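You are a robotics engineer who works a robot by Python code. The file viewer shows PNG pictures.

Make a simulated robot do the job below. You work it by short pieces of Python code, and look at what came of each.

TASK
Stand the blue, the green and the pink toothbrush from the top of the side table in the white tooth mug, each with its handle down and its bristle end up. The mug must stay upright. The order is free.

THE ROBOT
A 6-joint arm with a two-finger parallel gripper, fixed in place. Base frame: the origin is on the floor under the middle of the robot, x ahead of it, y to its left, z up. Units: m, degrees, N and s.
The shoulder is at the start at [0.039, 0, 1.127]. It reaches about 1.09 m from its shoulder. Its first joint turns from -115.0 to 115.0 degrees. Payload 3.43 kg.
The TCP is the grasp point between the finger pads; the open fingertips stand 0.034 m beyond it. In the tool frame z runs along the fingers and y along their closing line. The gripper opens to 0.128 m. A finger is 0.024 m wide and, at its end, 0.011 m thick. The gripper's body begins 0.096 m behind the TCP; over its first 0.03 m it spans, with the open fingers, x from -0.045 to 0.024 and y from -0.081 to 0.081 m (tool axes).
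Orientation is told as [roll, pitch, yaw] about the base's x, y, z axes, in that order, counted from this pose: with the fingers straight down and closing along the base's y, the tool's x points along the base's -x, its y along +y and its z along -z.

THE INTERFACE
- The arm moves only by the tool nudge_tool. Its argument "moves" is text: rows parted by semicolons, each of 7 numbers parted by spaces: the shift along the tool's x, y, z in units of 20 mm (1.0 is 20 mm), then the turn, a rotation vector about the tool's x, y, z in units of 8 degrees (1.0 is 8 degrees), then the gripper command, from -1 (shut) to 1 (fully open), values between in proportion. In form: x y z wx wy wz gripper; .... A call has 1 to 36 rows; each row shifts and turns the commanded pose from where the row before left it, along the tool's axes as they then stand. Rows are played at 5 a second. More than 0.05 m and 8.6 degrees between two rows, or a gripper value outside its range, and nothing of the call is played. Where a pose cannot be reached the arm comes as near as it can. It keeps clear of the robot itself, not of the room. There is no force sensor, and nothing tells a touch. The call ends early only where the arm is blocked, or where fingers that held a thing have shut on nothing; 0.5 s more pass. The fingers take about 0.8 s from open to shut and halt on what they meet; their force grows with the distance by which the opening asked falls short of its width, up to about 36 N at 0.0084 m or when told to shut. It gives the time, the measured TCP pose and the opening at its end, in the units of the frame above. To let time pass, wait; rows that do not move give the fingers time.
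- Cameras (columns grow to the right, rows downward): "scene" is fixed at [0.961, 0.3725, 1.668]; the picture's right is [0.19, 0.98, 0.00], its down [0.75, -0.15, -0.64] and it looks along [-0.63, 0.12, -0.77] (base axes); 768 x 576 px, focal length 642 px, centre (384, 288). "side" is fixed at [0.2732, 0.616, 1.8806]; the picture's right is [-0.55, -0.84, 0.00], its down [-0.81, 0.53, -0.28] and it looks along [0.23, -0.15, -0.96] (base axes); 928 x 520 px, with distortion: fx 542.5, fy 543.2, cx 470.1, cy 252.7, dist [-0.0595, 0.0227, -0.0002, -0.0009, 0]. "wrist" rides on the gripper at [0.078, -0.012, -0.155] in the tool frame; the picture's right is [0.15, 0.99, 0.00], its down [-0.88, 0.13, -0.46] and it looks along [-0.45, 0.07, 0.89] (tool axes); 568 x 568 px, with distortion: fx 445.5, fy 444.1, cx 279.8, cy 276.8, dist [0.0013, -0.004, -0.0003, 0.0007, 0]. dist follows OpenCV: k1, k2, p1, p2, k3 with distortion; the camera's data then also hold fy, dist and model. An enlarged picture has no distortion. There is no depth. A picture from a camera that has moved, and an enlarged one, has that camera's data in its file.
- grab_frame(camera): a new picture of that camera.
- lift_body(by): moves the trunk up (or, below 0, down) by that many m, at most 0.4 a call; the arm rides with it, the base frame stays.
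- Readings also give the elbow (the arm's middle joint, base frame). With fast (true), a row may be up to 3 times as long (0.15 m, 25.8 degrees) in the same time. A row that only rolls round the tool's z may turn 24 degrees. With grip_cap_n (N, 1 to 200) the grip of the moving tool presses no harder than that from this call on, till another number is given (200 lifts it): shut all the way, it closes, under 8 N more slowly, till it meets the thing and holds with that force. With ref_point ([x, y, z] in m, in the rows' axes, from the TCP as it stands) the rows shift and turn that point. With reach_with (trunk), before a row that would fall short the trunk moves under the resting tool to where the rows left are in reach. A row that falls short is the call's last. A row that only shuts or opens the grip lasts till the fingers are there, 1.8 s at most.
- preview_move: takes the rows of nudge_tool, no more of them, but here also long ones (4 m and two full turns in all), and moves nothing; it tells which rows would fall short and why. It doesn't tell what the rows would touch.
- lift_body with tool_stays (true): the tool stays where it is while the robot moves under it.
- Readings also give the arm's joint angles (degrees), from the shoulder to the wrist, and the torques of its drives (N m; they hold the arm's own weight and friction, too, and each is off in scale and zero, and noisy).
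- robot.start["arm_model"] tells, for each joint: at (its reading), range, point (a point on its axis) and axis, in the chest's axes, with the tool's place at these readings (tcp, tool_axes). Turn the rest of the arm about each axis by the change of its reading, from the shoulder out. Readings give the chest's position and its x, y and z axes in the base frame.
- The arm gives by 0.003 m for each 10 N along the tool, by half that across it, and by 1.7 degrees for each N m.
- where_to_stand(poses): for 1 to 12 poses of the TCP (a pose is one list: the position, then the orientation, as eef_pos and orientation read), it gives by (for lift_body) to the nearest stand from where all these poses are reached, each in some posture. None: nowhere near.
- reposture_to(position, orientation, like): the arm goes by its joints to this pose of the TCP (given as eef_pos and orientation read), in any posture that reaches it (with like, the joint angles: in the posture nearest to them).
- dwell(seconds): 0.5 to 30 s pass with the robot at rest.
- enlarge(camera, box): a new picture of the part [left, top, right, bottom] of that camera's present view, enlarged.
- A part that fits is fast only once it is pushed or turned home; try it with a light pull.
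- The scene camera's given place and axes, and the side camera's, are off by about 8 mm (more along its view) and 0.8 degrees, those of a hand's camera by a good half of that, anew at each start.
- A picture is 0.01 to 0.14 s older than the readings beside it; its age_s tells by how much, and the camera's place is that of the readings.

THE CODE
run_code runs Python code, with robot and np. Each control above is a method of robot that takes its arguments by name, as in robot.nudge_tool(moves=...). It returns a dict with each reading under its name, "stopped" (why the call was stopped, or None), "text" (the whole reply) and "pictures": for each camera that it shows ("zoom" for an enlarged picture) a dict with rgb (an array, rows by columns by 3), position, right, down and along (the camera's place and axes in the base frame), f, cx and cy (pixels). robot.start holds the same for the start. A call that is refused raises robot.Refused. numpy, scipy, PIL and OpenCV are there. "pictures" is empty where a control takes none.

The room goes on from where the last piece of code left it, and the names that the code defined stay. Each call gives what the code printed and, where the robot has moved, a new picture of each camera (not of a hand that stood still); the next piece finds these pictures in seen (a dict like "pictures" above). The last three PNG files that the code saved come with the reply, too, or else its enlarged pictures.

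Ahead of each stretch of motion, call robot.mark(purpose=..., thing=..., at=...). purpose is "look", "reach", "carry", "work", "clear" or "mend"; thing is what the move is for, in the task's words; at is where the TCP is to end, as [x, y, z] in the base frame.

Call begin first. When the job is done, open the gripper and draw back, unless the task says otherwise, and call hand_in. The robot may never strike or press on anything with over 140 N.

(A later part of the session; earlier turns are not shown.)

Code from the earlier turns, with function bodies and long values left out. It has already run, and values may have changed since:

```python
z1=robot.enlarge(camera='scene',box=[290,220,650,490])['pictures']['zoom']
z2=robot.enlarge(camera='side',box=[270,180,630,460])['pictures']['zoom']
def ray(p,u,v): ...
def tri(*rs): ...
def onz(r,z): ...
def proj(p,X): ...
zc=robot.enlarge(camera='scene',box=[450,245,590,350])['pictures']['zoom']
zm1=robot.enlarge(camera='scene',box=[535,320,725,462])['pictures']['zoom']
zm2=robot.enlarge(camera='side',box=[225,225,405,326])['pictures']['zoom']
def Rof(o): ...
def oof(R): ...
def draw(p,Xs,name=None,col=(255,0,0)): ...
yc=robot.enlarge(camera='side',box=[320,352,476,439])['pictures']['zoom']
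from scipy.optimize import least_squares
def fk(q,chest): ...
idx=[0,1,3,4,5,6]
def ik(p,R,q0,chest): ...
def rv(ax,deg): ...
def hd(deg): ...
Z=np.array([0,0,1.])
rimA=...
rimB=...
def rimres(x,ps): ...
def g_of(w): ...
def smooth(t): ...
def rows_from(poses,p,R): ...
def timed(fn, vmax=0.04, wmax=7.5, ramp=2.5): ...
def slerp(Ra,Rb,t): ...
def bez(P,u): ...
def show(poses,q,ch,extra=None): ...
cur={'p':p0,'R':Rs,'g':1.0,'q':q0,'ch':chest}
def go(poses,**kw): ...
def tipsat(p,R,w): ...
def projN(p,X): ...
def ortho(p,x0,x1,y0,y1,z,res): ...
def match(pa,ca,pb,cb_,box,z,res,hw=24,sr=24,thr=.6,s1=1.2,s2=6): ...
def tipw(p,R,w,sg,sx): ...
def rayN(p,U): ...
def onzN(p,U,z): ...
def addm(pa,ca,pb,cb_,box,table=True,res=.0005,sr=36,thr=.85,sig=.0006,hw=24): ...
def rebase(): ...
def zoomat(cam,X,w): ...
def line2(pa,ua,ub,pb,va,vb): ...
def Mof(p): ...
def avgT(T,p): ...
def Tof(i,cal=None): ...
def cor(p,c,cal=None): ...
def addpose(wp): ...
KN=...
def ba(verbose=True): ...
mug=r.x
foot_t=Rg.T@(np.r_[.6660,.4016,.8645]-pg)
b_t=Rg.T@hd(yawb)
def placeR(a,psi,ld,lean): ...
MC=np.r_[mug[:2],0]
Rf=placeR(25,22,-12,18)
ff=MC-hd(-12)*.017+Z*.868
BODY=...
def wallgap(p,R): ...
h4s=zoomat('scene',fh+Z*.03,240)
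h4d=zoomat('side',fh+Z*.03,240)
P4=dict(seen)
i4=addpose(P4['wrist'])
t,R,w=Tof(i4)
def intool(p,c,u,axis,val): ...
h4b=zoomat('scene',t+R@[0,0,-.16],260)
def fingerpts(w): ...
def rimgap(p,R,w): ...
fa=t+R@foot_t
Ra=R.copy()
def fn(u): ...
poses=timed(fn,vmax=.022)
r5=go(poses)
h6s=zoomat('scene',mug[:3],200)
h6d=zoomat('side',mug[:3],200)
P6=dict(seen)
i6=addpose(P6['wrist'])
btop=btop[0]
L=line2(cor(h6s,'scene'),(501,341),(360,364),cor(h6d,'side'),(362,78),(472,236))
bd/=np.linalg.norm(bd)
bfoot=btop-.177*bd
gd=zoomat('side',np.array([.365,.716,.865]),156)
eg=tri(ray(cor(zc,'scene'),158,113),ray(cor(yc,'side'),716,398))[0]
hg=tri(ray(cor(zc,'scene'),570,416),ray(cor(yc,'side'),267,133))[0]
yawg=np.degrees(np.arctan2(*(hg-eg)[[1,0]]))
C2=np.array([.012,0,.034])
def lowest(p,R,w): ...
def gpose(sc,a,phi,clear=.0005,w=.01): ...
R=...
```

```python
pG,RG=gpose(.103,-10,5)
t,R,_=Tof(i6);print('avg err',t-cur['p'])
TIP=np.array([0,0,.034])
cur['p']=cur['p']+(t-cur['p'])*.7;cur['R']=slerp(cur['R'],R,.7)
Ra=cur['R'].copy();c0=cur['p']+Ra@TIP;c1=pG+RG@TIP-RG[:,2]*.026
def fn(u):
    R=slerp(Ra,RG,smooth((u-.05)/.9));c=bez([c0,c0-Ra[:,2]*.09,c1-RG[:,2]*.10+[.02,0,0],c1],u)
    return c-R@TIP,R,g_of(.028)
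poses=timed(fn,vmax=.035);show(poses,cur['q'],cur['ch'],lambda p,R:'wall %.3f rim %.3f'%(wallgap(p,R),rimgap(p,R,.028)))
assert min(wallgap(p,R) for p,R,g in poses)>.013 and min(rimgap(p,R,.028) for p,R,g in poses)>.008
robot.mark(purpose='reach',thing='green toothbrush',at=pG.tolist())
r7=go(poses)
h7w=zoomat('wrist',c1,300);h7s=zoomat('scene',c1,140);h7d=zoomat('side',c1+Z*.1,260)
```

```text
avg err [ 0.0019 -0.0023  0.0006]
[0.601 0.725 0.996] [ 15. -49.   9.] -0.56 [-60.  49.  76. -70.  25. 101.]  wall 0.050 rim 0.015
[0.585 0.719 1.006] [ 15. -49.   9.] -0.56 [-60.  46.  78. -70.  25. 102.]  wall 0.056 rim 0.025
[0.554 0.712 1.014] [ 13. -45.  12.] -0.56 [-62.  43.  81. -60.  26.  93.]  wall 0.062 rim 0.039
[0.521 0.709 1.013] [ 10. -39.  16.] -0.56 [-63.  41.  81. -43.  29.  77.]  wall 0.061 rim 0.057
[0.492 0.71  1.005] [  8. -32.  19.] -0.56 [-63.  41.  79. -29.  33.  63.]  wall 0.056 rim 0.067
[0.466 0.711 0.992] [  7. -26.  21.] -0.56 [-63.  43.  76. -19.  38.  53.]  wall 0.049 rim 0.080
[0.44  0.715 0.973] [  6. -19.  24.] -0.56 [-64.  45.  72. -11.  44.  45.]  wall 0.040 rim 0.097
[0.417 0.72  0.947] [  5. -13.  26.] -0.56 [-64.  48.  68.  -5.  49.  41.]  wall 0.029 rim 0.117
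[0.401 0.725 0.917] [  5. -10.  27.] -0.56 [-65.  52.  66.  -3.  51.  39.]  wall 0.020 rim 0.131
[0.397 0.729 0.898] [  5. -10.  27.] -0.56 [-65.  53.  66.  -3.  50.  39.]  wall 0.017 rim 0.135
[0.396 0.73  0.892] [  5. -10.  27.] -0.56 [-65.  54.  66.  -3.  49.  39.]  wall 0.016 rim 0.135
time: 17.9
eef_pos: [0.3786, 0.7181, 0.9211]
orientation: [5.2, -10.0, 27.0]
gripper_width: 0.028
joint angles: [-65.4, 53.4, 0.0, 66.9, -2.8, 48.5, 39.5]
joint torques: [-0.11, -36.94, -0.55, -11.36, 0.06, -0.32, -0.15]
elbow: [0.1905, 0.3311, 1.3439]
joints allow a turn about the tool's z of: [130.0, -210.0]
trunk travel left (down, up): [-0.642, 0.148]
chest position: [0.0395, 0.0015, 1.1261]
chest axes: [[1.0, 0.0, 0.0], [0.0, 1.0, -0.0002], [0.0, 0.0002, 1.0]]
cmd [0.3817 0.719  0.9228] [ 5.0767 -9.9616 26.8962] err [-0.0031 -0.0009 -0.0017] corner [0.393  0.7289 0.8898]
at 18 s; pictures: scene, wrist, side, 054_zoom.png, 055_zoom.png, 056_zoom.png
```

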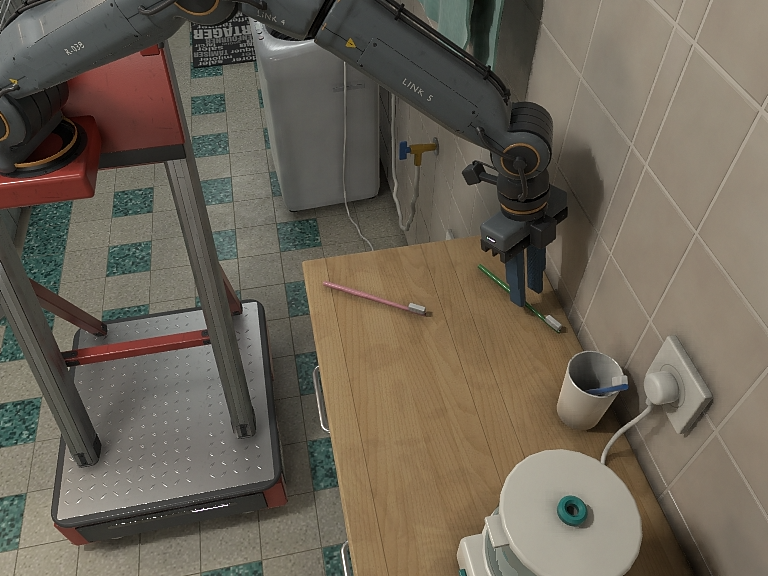

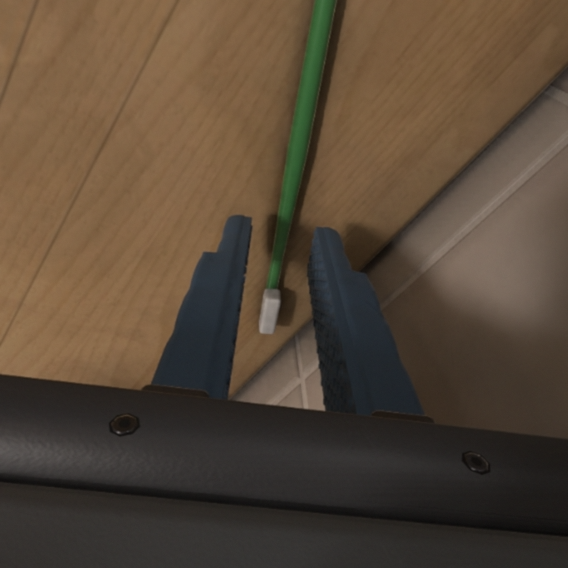

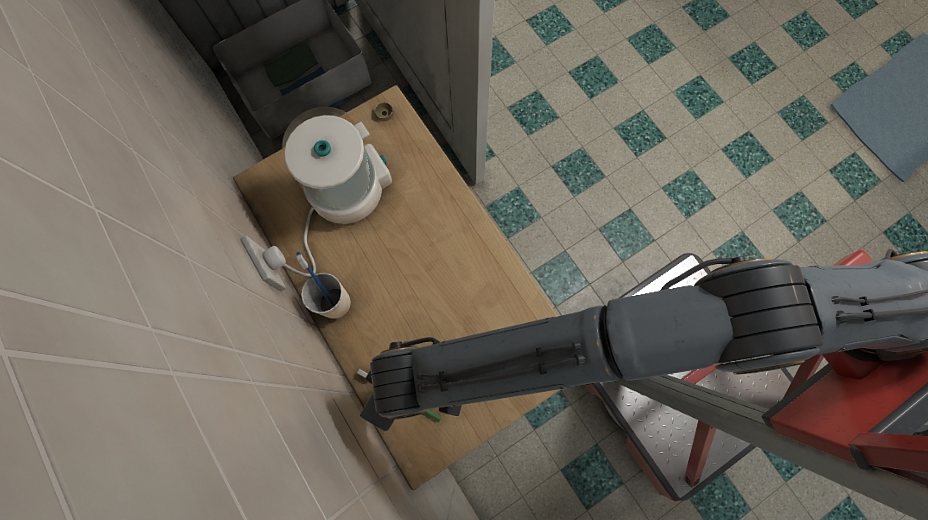

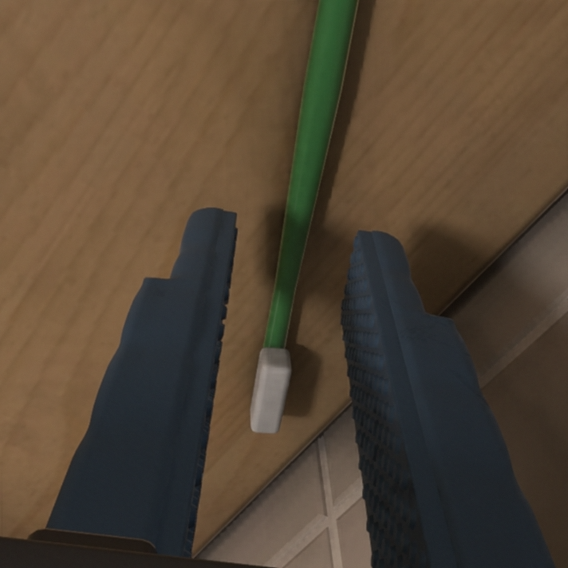

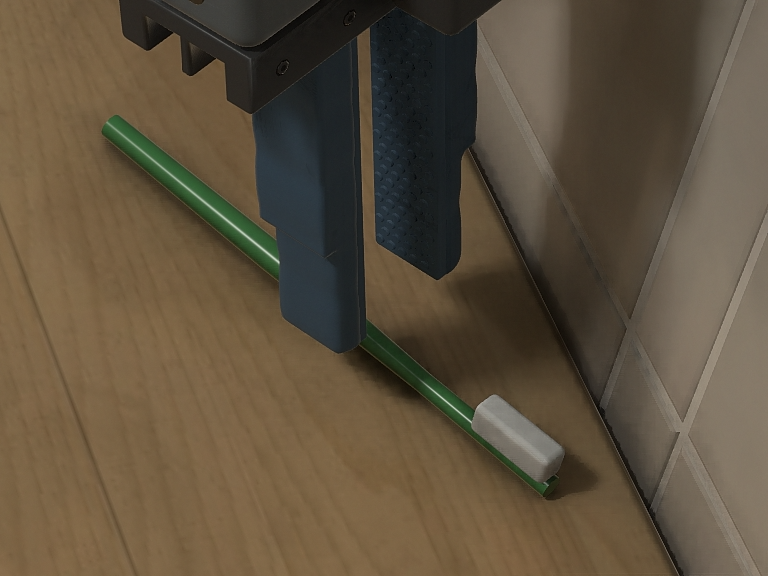

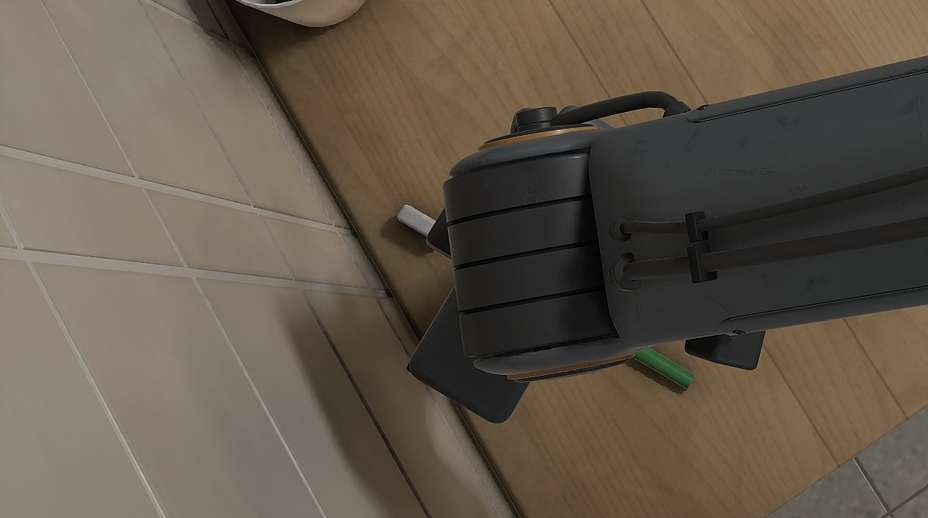

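```python
P7=dict(seen);i7=addpose(P7['wrist'])
print([(sg,sx,projN(cor(h7s,'scene'),tipw(*Tof(i7),sg,sx)).round(1).tolist()) for sg in(-1,1) for sx in(-1,1)])
bx=(.22,.60,.50,.82)
addm(P7['wrist'],'wrist',z1,'scene',bx,sr=12,thr=.75);addm(P7['wrist'],'wrist',z2,'side',bx,sr=12,thr=.75)
KN+=[(h7s,'scene',(i7,1,1),(376,241)),(h7s,'scene',(i7,1,-1),(438,280))]
CAL,ZT=ba()
t,R,w=Tof(i7);print('true-cmd',t-cur['p'],oof(R),'lowest above table',lowest(t,R,w)-ZT)
eg=tri(ray(cor(zc,'scene'),158,113),ray(cor(yc,'side'),716,398))[0];hg=tri(ray(cor(zc,'scene'),570,416),ray(cor(yc,'side'),267,133))[0];print(eg,hg)
L=line2(cor(h7w,'wrist'),(339,0),(276,340),cor(h7s,'scene'),(112,126),(465,416));print(L,[np.cross(hd(yawg),x-eg)[2] for x in L])
print('wall pts',tri(ray(cor(h7w,'wrist'),332,521),ray(cor(h7s,'scene'),682,430)))
print('edge',[onz(ray(cor(h7w,'wrist'),*u),ZT) for u in((566,186),(196,556))])
```

```text
[(-1, -1, [373.6, 335.8]), (-1, 1, [312.5, 295.7]), (1, -1, [444.2, 280.0]), (1, 1, [382.7, 241.1])]
wrist scene 107 [ 0.0006 -0.0022]
wrist side 105 [ 0.0005 -0.0021]
wrist [-0.  -0.7];wrist [0.3 0.1];wrist [-0.5 -0.1];wrist [-0.3  0.2];side [-0.4 -0.4];side [-0.6  0.1];scene [-0.3  0.1];wrist [0.3 0. ];wrist [-0.4  0. ];wrist [-0.6 -0.9];scene [-0.2 -0.3];scene [-0.2 -0.1];scene [-0.4 -0.6];scene [ 0.1 -0.4];scene [ 0.1 -0.7];scene [-0.8 -0.6];scene [-0.1  0. ];scene [-0.2 -0. ];
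 [0.5717 0.364  0.865 ] [0.0005 0.0009 0.0005]
 [0.6664 0.4016 0.8642] [0.0006 0.0005 0.0003]
 [0.2732 0.4148 0.8628] [0.0005 0.0005]
 [0.2866 0.6758 0.8636] [0.0001 0.0001]
 [0.517  0.5162 0.8736] [0.0001 0.0001]
 [0.3606 0.5515 0.8752] [0.0003 0.0003]
 [0.4295 0.7509 0.8752] [0.0005 0.0005]
 wrist scene True [0. 0.] [0.0001 0.    ]
 wrist side True [ 0. -0.] [0.0001 0.0001]
 wrist wrist True [ 0. -0.] [0.0004 0.    ]
 scene side True [-0. -0.] [0.0001 0.0001]
 wrist side True [ 0. -0.] [0.0002 0.0001]
 wrist side False [0.0003 0.0001] [0.0012 0.0009]
 wrist side False [-0.0003  0.0003] [0.0023 0.0007]
 scene side False [-0.0021  0.0002] [0.0043 0.0004]
 wrist scene True [0. 0.] [0.0001 0.0001]
 wrist wrist True [ 0. -0.] [0.0002 0.    ]
 wrist scene True [0. 0.] [0.0001 0.0001]
 wrist side True [-0.  0.] [0.0001 0.0001]
 ({'scene': array([-0.    ,  0.0068,  0.0023,  0.0072,  0.0074,  0.0021]), 'side': array([-0.0043, -0.0018, -0.0037, -0.0013, -0.0008, -0.003 ]), 'wrist': array([-0.0007, -0.0004, -0.0028,  0.0048,  0.0051, -0.0039]), 0: array([-0.0006,  0.0001, -0.0004, -0.0005, -0.0009, -0.0001]), 1: array([-0.0001,  0.0001, -0.0001, -0.0011,  0.0002,  0.0006]), 2: array([ 0.0005,  0.0004,  0.    , -0.0001,  0.0002, -0.0003]), 3: array([ 0.,  0., -0., -0., -0.,  0.]), 4: array([-0., -0.,  0.,  0., -0.,  0.]), 5: array([ 0.0001, -0.0015,  0.0004, -0.0004,  0.0002,  0.0003])}, np.float64(0.8594911019125705)) sd zt 0.0003917651840582114 sd rel 0.0002554453073392132
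true-cmd [-0.0031 -0.0024 -0.0022] [ 5.2647 -9.9466 27.0599] lowest above table 0.02347011540049193
[0.2866 0.6758 0.8636] [0.4295 0.7509 0.8752]
[array([0.3294, 0.6985, 0.8635]), array([0.4182, 0.7453, 0.8626])] [np.float64(9.76495422044775e-05), np.float64(0.0001926213251290526)]
wall pts (array([0.4496, 0.7876, 0.8905]), [0.0003720754293060651, 0.0003720754293059542])
edge [array([0.3324, 0.7815, 0.8595]), array([0.5212, 0.7831, 0.8595])]
at 18 s; pictures: none, as the robot has not moved
```

```python
cur['p'],cur['R']=t.copy(),R.copy()
pG,RG=gpose(.105,-10,4.5,clear=.0010,w=.024);print(wallgap(pG,RG))
pa,Ra=cur['p'].copy(),cur['R'].copy()
poses=[(pa+(pG-pa)*u,slerp(Ra,RG,u),g_of(.024)) for u in(.25,.65,.92,1)]
robot.mark(purpose='reach',thing='green toothbrush',at=pG.tolist())
r8=go(poses)
h8w=zoomat('wrist',pG+RG@TIP,300);h8s=zoomat('scene',pG+RG@TIP,128)
i8=addpose(robot.grab_frame(camera='wrist')['pictures']['wrist'])
print([(sg,sx,projN(cor(h8s,'scene'),tipw(*Tof(i8),sg,sx)).round(1).tolist()) for sg in(-1,1) for sx in(-1,1)])
t,R,w=Tof(i8);print(t-pG,lowest(t,R,w)-ZT)
```

```text
0.00888111520752266
time: 19.0
eef_pos: [0.3879, 0.7248, 0.8995]
orientation: [4.5, -10.1, 26.7]
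gripper_width: 0.0239
joint angles: [-65.2, 56.8, 0.0, 63.4, -3.6, 49.2, 40.2]
joint torques: [-0.09, -37.62, -0.95, -12.05, 0.07, -0.43, -0.11]
elbow: [0.1949, 0.3369, 1.3224]
joints allow a turn about the tool's z of: [130.0, -210.0]
trunk travel left (down, up): [-0.642, 0.148]
chest position: [0.0395, 0.0016, 1.1261]
chest axes: [[1.0, 0.0, 0.0], [0.0, 1.0, -0.0003], [0.0, 0.0003, 1.0]]
cmd [0.3861 0.725  0.8983] [ 4.5691 -9.9689 26.9841] err [ 0.0018 -0.0002  0.0012] corner [0.4026 0.7352 0.8682]
[(-1, -1, [391.2, 341.4]), (-1, 1, [325.1, 297.0]), (1, -1, [457.0, 290.2]), (1, 1, [390.5, 246.9])]
[ 0.0019 -0.0002  0.0011] 0.0026272133162662525
at 19 s; pictures: scene, wrist, side, 060_zoom.png, 061_zoom.png
```

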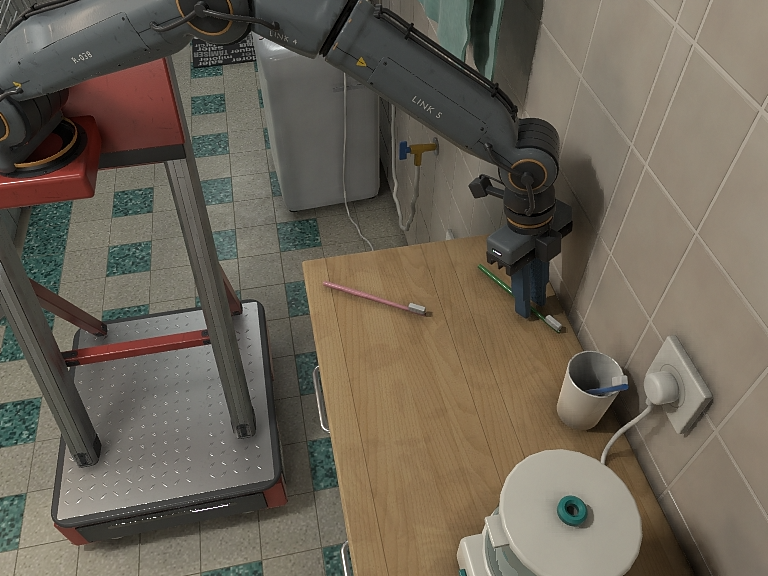

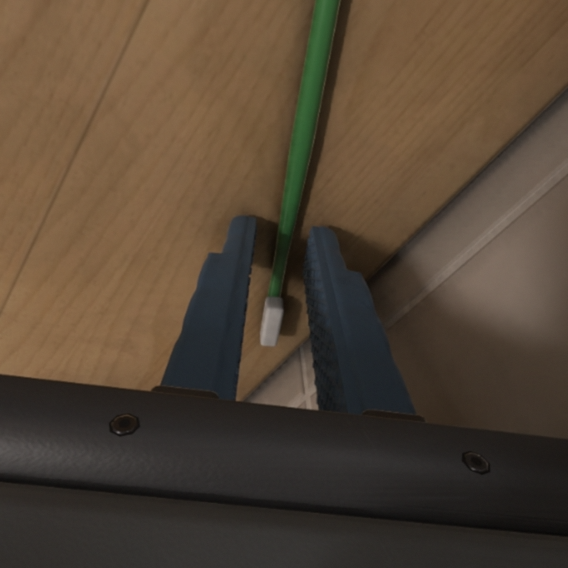

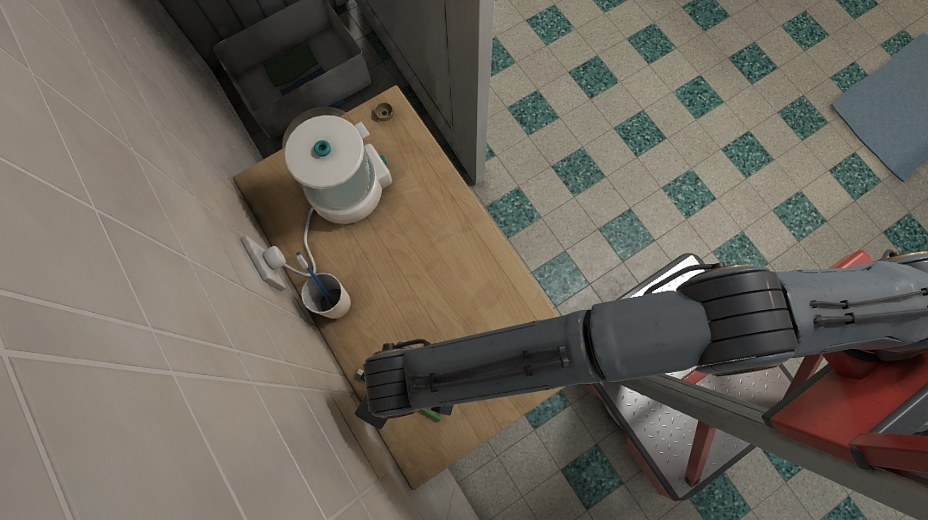

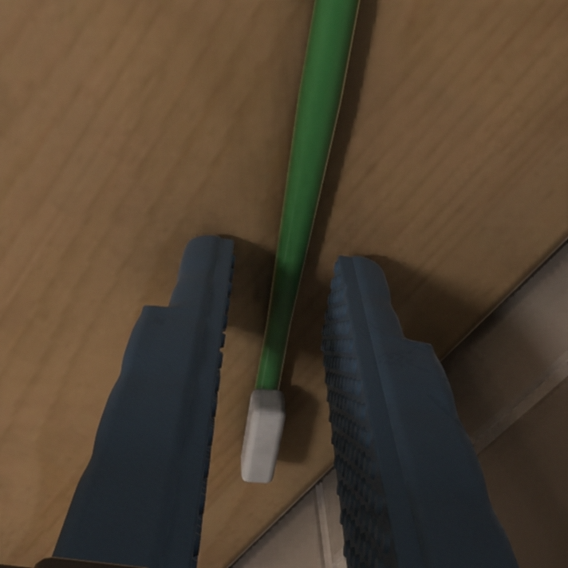

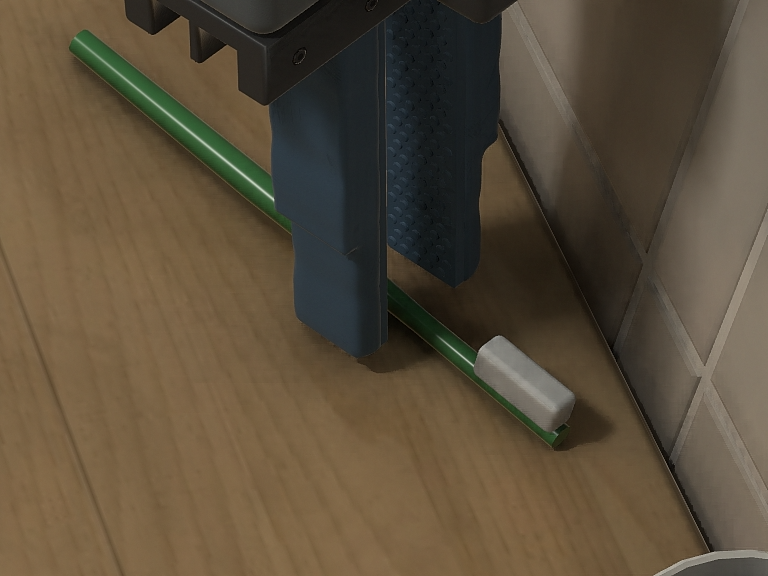

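```python
pt=cur['p']+[0,0,-.0026]
r9=go([(pt,cur['R'],g_of(.019)),(pt,cur['R'],-1)])
h9w=zoomat('wrist',pG+RG@TIP,300);h9s=zoomat('scene',pG+RG@TIP,128)
i9=addpose(robot.grab_frame(camera='wrist')['pictures']['wrist'])
t,R,w=Tof(i9);print(t-cur['p'],lowest(t,R,w)-ZT)
```

```text
time: 20.3
eef_pos: [0.3865, 0.7253, 0.8966]
orientation: [4.4, -10.1, 26.7]
gripper_width: 0.0104
joint angles: [-65.3, 57.1, 0.0, 63.2, -3.6, 49.1, 40.3]
joint torques: [-0.04, -36.59, -0.08, -12.44, -0.05, -0.29, -0.04]
elbow: [0.1975, 0.3429, 1.3201]
joints allow a turn about the tool's z of: [130.0, -210.0]
trunk travel left (down, up): [-0.642, 0.148]
chest position: [0.0395, 0.0015, 1.1261]
chest axes: [[1.0, 0.0, 0.0], [0.0, 1.0, -0.0002], [0.0, 0.0002, 1.0]]
cmd [0.3861 0.725  0.8957] [ 4.5691 -9.9689 26.9841] err [0.0004 0.0003 0.0009] corner [0.4012 0.7356 0.8653]
[0.0013 0.0002 0.0008] 0.0002442667583573144
at 20 s; pictures: scene, wrist, side, 066_zoom.png, 067_zoom.png
```

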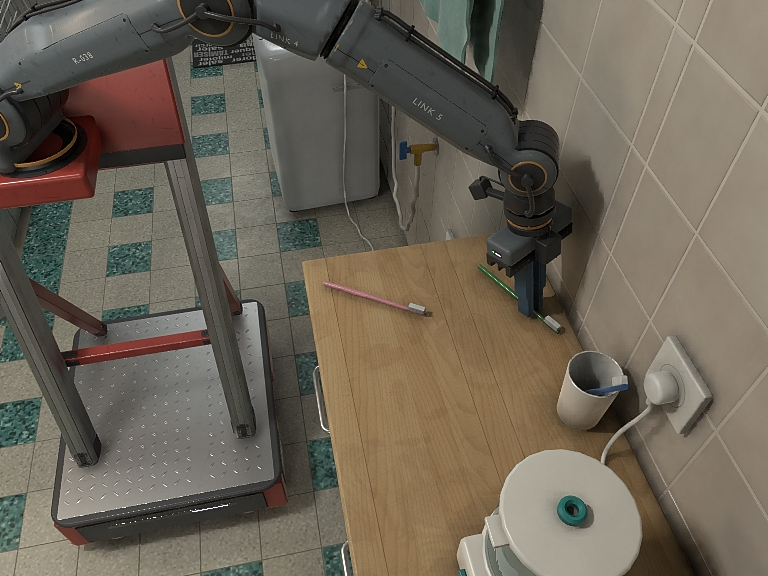

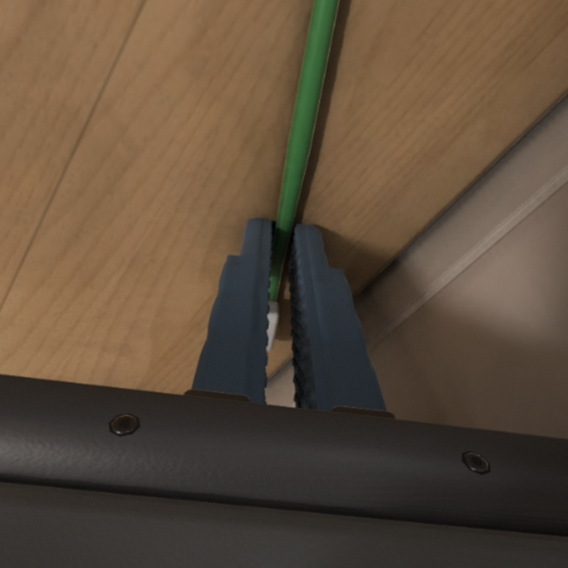

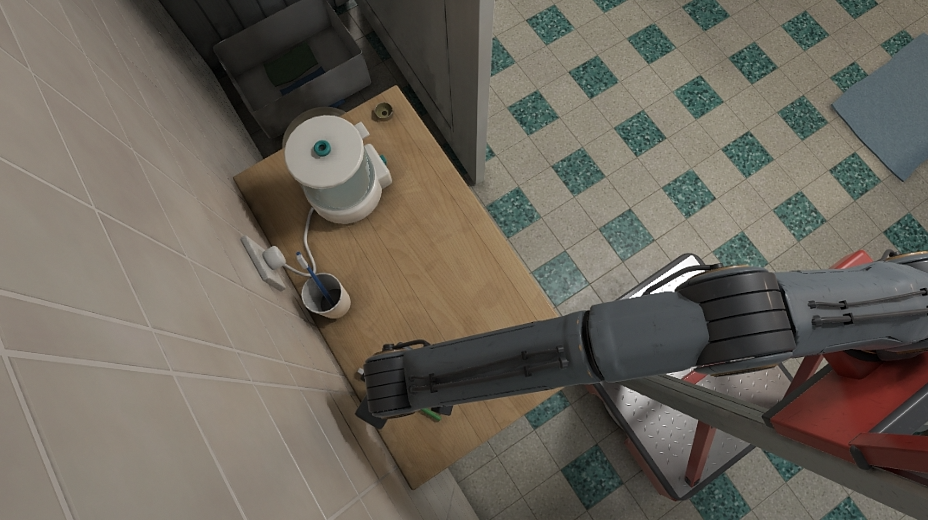

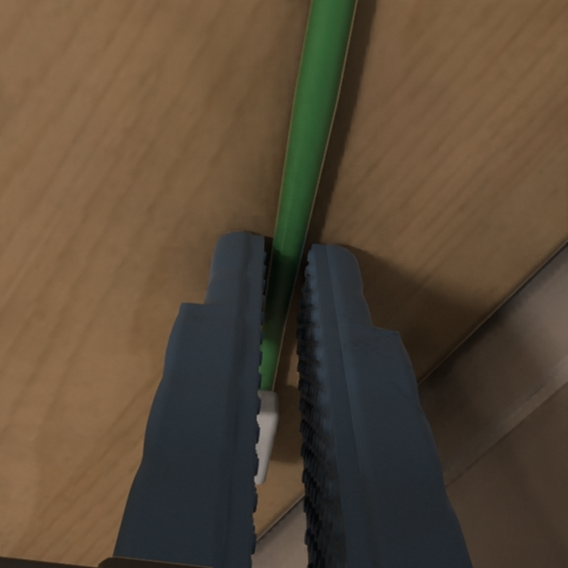

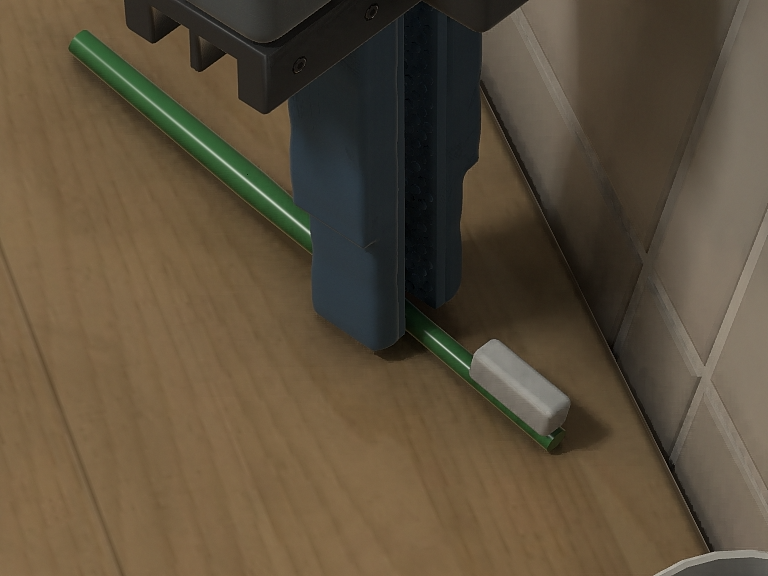

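```python
r=least_squares(rimres,[.575,.727,.958,.037],args=([(cor(zm1,'scene'),rimA),(cor(zm2,'side'),rimB)],));dm=r.x[:3]-mug[:3];mug=r.x;MC=np.r_[mug[:2],0];print(mug,dm)
bfoot=bfoot+dm;btop=btop+dm
cur['p']=cur['p']+[.0012,0,.0009]
pg,Rg=cur['p'].copy(),cur['R'].copy()
yg=yawg-.4
foot_t=Rg.T@(np.r_[eg[:2],.8645]-pg);b_t=Rg.T@hd(yg);print(foot_t,b_t)
def placeR2(psi,ld,lean,yaw,Rg): return rv(np.cross(Z,hd(ld)),lean)@Rof([0,-90,psi])@Rof([0,0,yaw]).T@Rg
Rh=placeR2(14,-4,14,yg,Rg);fh=MC+[-.009,-.0165,mug[2]+.018]
Rf=placeR2(14,-5,15,yg,Rg);ff=MC+[-.009,-.0145,.870]
def segpts(a,b,n=60): return a+np.linspace(0,1,n)[:,None]*(b-a)
def mind(A,Bq): return np.linalg.norm(A[:,None]-Bq[None],axis=2).min()
nb_=np.cross(np.cross(bd,Z),bd);nb_/=np.linalg.norm(nb_)
OTH=np.vstack([segpts(bfoot,btop),segpts(btop-.027*bd+.009*nb_,btop-.004*bd+.009*nb_,8)])
def info(p,R,w=.011): return 'foot %s wall %.3f rim %.3f low %.3f brush %.4f fing %.4f'%((p+R@foot_t).round(3),wallgap(p,R),rimgap(p,R,w),(p+BODY@R.T)[:,2].min(),mind(segpts(p+R@foot_t,p+R@(foot_t+.177*b_t)),OTH)-.0105,mind(p+fingerpts(w)@R.T,OTH)-.0055)
c0=pg+Rg@TIP;c1=fh-Rh@foot_t+Rh@TIP
def fn(u):
    R=slerp(Rg,Rh,smooth((u-.03)/.92));c=bez([c0,c0+[0,-.03,.11],c1+[-.13,-.02,.02],c1+[-.025,0,.035],c1],u)
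    return c-R@TIP,R,-1
poses=timed(fn,wmax=6);show(poses+[(ff-Rf@foot_t,Rf,-1)],cur['q'],cur['ch'],info);print(info(ff-Rf@foot_t,Rf,.026))
print(robot.preview_move(moves=rows_from(poses+[(ff-Rf@foot_t,Rf,-1)],cur['p'],cur['R']))['text'])
```

```text
[0.5774 0.7325 0.9589 0.0356] [ 0.0002  0.0007 -0.0002]
[0.1159 0.0008 0.0123] [-0.9849 -0.007   0.1731]
[0.402 0.734 0.872] [  5. -10.  27.] -1.00 [-65.  56.  64.  -3.  49.  40.]  foot [0.287 0.674 0.872] wall 0.011 rim 0.132 low 0.989 brush 0.1032 fing 0.1411
[0.404 0.728 0.894] [  5. -10.  27.] -1.00 [-65.  54.  66.  -4.  50.  40.]  foot [0.288 0.669 0.893] wall 0.016 rim 0.131 low 1.011 brush 0.1036 fing 0.1422
[0.411 0.721 0.931] [  4. -13.  26.] -1.00 [-65.  50.  69.  -6.  49.  42.]  foot [0.295 0.663 0.923] wall 0.026 rim 0.125 low 1.045 brush 0.1114 fing 0.1478
[0.422 0.716 0.966] [  4. -19.  25.] -1.00 [-65.  45.  73. -12.  46.  46.]  foot [0.306 0.66  0.946] wall 0.035 rim 0.116 low 1.074 brush 0.1195 fing 0.1549
[0.433 0.712 0.993] [  4. -24.  24.] -1.00 [-66.  42.  76. -19.  42.  52.]  foot [0.319 0.66  0.961] wall 0.043 rim 0.111 low 1.093 brush 0.1243 fing 0.1579
[0.444 0.71  1.015] [  4. -30.  23.] -1.00 [-67.  40.  79. -27.  39.  60.]  foot [0.333 0.661 0.971] wall 0.048 rim 0.110 low 1.106 brush 0.1237 fing 0.1585
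[0.455 0.709 1.033] [  4. -35.  22.] -1.00 [-67.  38.  82. -36.  37.  68.]  foot [0.347 0.663 0.978] wall 0.053 rim 0.113 low 1.111 brush 0.1206 fing 0.1553
[0.467 0.708 1.05 ] [  4. -41.  21.] -1.00 [-68.  37.  84. -47.  35.  78.]  foot [0.363 0.667 0.983] wall 0.056 rim 0.117 low 1.108 brush 0.1209 fing 0.1489
[0.478 0.707 1.064] [  4. -46.  20.] -1.00 [-68.  36.  86. -58.  35.  89.]  foot [0.38  0.671 0.987] wall 0.059 rim 0.120 low 1.104 brush 0.1211 fing 0.1437
[0.49  0.707 1.077] [  5. -52.  19.] -1.00 [-68.  36.  87. -69.  35.  99.]  foot [0.399 0.675 0.99 ] wall 0.061 rim 0.121 low 1.097 brush 0.1228 fing 0.1393
[0.502 0.707 1.088] [  6. -57.  17.] -1.00 [-69.  37.  88. -80.  37. 110.]  foot [0.418 0.68  0.993] wall 0.063 rim 0.122 low 1.088 brush 0.1255 fing 0.1340
[0.514 0.707 1.098] [  7. -62.  14.] -1.00 [-69.  38.  89. -90.  40. 119.]  foot [0.439 0.686 0.994] wall 0.063 rim 0.125 low 1.078 brush 0.1245 fing 0.1279
[0.527 0.708 1.106] [ 10. -68.  11.] -1.00 [-69.  39.  89. -98.  43. 127.]  foot [0.461 0.692 0.995] wall 0.063 rim 0.127 low 1.066 brush 0.1182 fing 0.1183
[0.541 0.709 1.112] [ 14. -73.   6.] -1.00 [ -68.   41.   88. -105.   47.  133.]  foot [0.485 0.698 0.996] wall 0.062 rim 0.130 low 1.053 brush 0.1067 fing 0.1080
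[0.557 0.71  1.116] [ 22. -78.  -2.] -1.00 [ -68.   44.   87. -111.   52.  139.]  foot [0.511 0.705 0.995] wall 0.059 rim 0.133 low 1.039 brush 0.0875 fing 0.0967
[0.576 0.712 1.116] [ 42. -83. -23.] -1.00 [ -67.   47.   85. -117.   56.  143.]  foot [0.541 0.712 0.991] wall 0.054 rim 0.132 low 1.020 brush 0.0609 fing 0.0820
[0.594 0.713 1.108] [ 59. -84. -41.] -1.00 [ -66.   50.   83. -120.   58.  145.]  foot [0.563 0.716 0.982] wall 0.051 rim 0.124 low 1.005 brush 0.0377 fing 0.0651
[0.599 0.714 1.103] [ 59. -84. -41.] -1.00 [ -65.   51.   82. -120.   58.  145.]  foot [0.568 0.716 0.977] wall 0.051 rim 0.119 low 1.000 brush 0.0309 fing 0.0580
[0.601 0.715 0.995] [ 55. -83. -37.] -1.00 [ -65.   61.   79. -123.   60.  153.]  foot [0.568 0.718 0.87 ] wall 0.049 rim 0.012 low 0.895 brush 0.0035 fing 0.0079
foot [0.568 0.718 0.87 ] wall 0.049 rim 0.012 low 0.895 brush 0.0035 fing 0.0086
every row is in reach
at 20 s; pictures: scene, wrist, side
```

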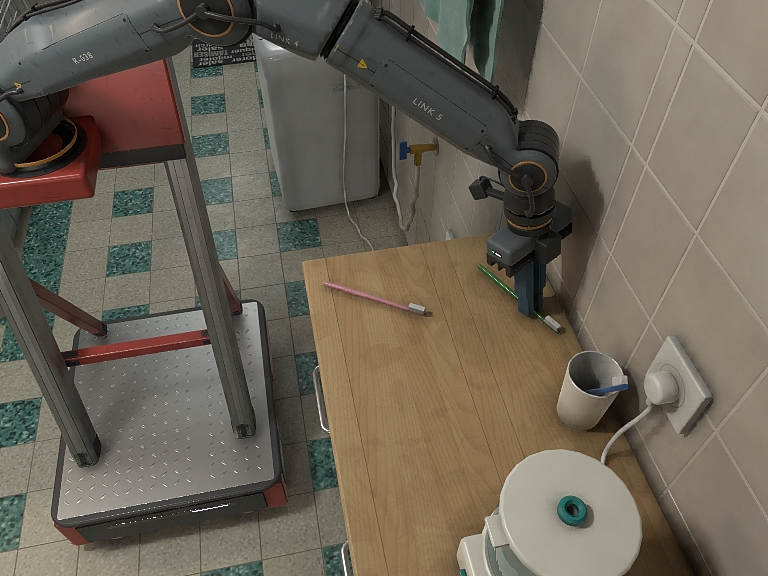

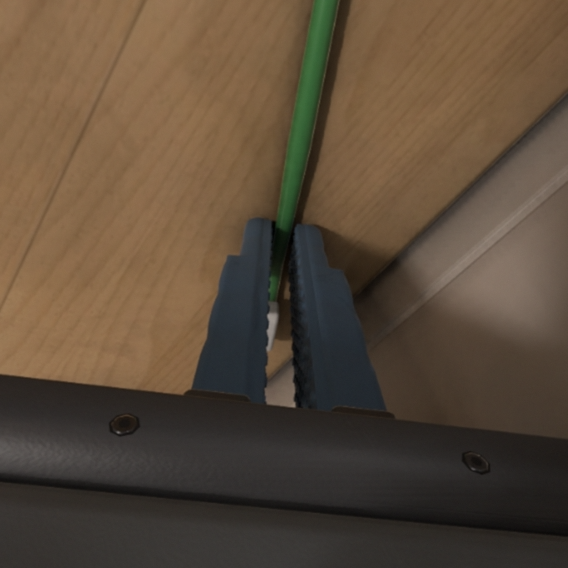

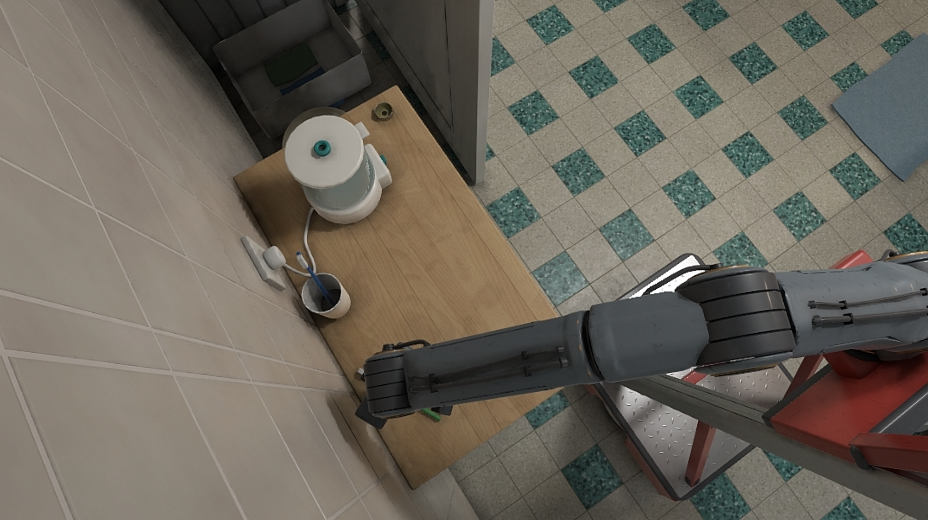

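```python
robot.mark(purpose='carry',thing='green toothbrush',at=(ff-Rf@foot_t).tolist())
r10=go(poses)
h10s=zoomat('scene',fh+Z*.03,200);h10d=zoomat('side',fh+Z*.03,200)
i10=addpose(robot.grab_frame(camera='wrist')['pictures']['wrist']);t,R,w=Tof(i10)
print(t-cur['p'],'foot',t+R@foot_t-MC)
for p,c in((h10s,'scene'),(h10d,'side')): print(c,projN(cor(p,c),np.array([t+R@foot_t,t+R@(foot_t+.177*b_t),bfoot,btop])))
```

```text
time: 24.4
eef_pos: [0.5645, 0.7047, 1.092]
orientation: [55.3, -84.2, -37.0]
gripper_width: 0.0103
joint angles: [-65.3, 50.7, 0.0, 81.9, -120.0, 57.3, 145.1]
joint torques: [-0.57, -35.37, -0.07, -11.8, -0.79, 0.98, -0.03]
elbow: [0.1889, 0.3188, 1.3602]
joints allow a turn about the tool's z of: [20.0, -310.0]
trunk travel left (down, up): [-0.642, 0.148]
chest position: [0.0394, 0.0015, 1.1261]
chest axes: [[1.0, 0.0, 0.0], [0.0, 1.0, -0.0002], [0.0, 0.0002, 1.0]]
cmd [0.5658 0.7038 1.0928] [ 58.7606 -84.239  -40.6461] err [-0.0013  0.0009 -0.0008] corner [0.5977 0.7147 1.102 ]
[-0.0017  0.001  -0.0008] foot [-0.0113 -0.016   0.9761]
scene [[362.8277 336.1694]
 [574.3    112.8221]
 [323.1974 469.5589]
 [522.6525 436.6185]]
side [[492.5008 281.7947]
 [293.0389  49.7519]
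 [534.6745 379.5364]
 [342.4797 105.6997]]
at 24 s; pictures: scene, wrist, side, 073_zoom.png, 074_zoom.png
```

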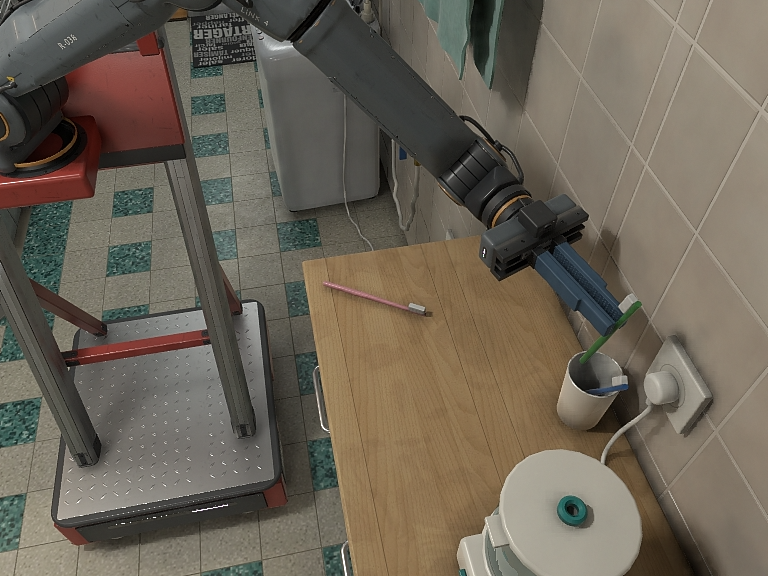

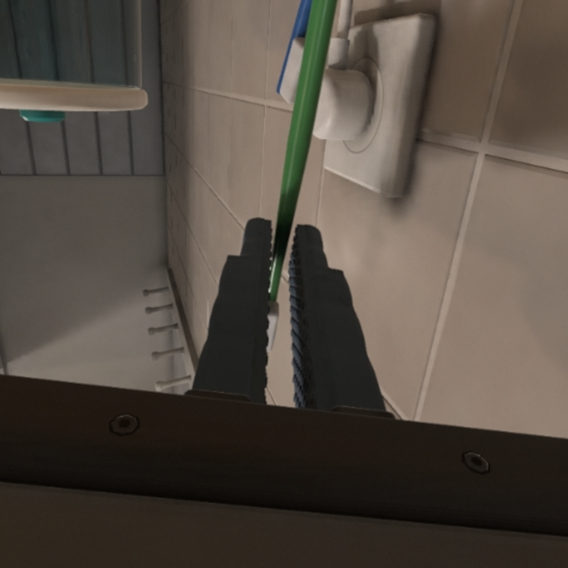

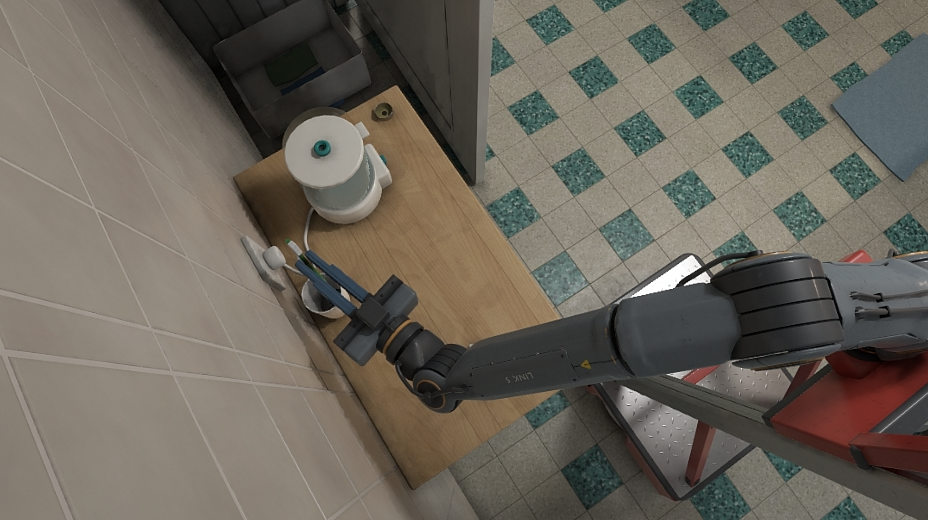

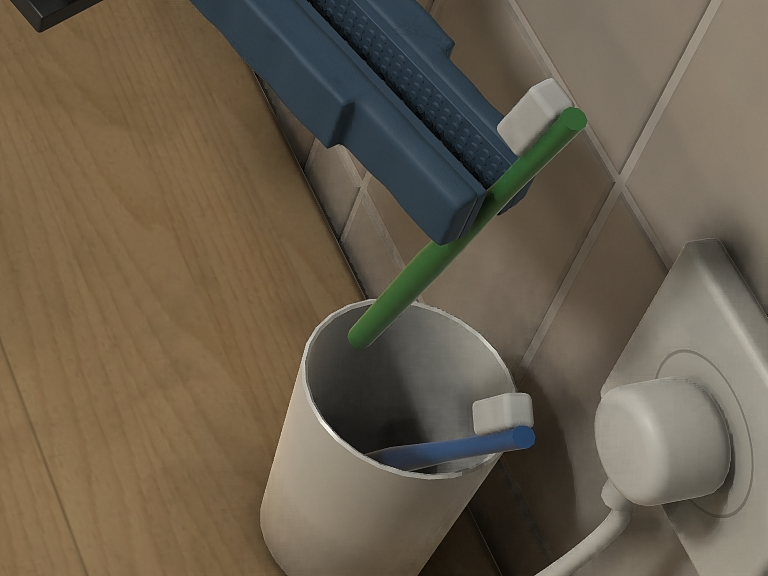

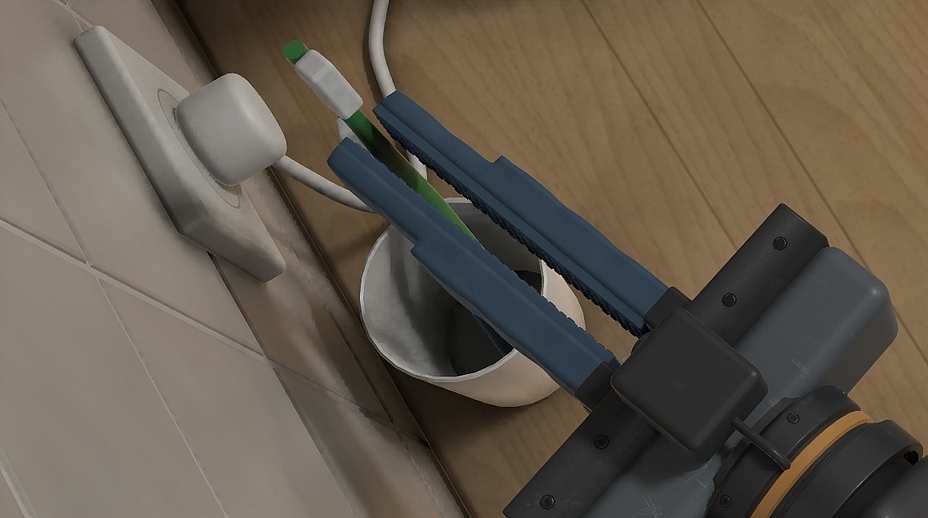

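```python
cur['p']=cur['p']+[-.001,0,-.0005]
fa=cur['p']+cur['R']@foot_t;Ra=cur['R'].copy();ff=MC+[-.009,-.0145,.869]
def fn(u):
    R=slerp(Ra,Rf,u);f=fa+(ff-fa)*u;return f-R@foot_t,R,-1
poses=timed(fn,vmax=.022)
for p,R,g in poses: print(info(p,R))
r11=go(poses)
h11s=zoomat('scene',mug[:3],200)
assert r11['stopped'] is None and np.linalg.norm(cur['pm']-cur['p'])<.005
robot.mark(purpose='clear',thing='green toothbrush',at=cur['p'].tolist())
r12=go([(cur['p'],cur['R'],g_of(.028))])
h12s=zoomat('scene',mug[:3],200);h12d=zoomat('side',mug[:3],200)
```

```text
foot [0.567 0.716 0.973] wall 0.051 rim 0.114 low 0.996 brush 0.0298 fing 0.0548
foot [0.568 0.716 0.961] wall 0.051 rim 0.103 low 0.984 brush 0.0248 fing 0.0454
foot [0.568 0.717 0.942] wall 0.050 rim 0.084 low 0.965 brush 0.0169 fing 0.0325
foot [0.568 0.717 0.923] wall 0.050 rim 0.064 low 0.947 brush 0.0098 fing 0.0235
foot [0.568 0.717 0.904] wall 0.050 rim 0.045 low 0.928 brush 0.0049 fing 0.0159
foot [0.568 0.718 0.884] wall 0.050 rim 0.026 low 0.909 brush 0.0039 fing 0.0141
foot [0.568 0.718 0.873] wall 0.049 rim 0.015 low 0.897 brush 0.0036 fing 0.0091
foot [0.568 0.718 0.869] wall 0.049 rim 0.011 low 0.894 brush 0.0035 fing 0.0074
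time: 26.4
eef_pos: [0.5699, 0.705, 0.9846]
orientation: [56.8, -83.5, -38.5]
gripper_width: 0.0103
joint angles: [-64.9, 61.1, 0.0, 78.6, -123.8, 60.6, 152.8]
joint torques: [-0.63, -36.86, -0.14, -11.81, -0.56, 1.01, -0.15]
elbow: [0.2064, 0.3523, 1.2957]
joints allow a turn about the tool's z of: [20.0, -320.0]
trunk travel left (down, up): [-0.642, 0.148]
chest position: [0.0395, 0.0015, 1.1261]
chest axes: [[1.0, 0.0, 0.0], [0.0, 1.0, -0.0002], [0.0, 0.0002, 1.0]]
cmd [0.5678 0.7051 0.9848] [ 55.4475 -83.2728 -37.3844] err [ 0.0021 -0.0001 -0.0002] corner [0.6031 0.7149 0.9944]
time: 27.1
eef_pos: [0.57, 0.7045, 0.9863]
orientation: [54.9, -83.1, -36.8]
gripper_width: 0.0281
joint angles: [-64.9, 60.8, 0.0, 78.7, -123.4, 60.1, 152.7]
joint torques: [0.21, -36.78, -1.21, -10.88, -0.69, 1.07, -0.1]
elbow: [0.2015, 0.3503, 1.2962]
joints allow a turn about the tool's z of: [20.0, -320.0]
trunk travel left (down, up): [-0.642, 0.148]
chest position: [0.0395, 0.0015, 1.1261]
chest axes: [[1.0, 0.0, 0.0], [0.0, 1.0, -0.0002], [0.0, 0.0002, 1.0]]
cmd [0.5678 0.7051 0.9848] [ 55.4475 -83.2728 -37.3844] err [ 0.0022 -0.0006  0.0015] corner [0.6034 0.7143 0.9959]
at 27 s; pictures: scene, wrist, side, 078_zoom.png, 080_zoom.png, 081_zoom.png
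```

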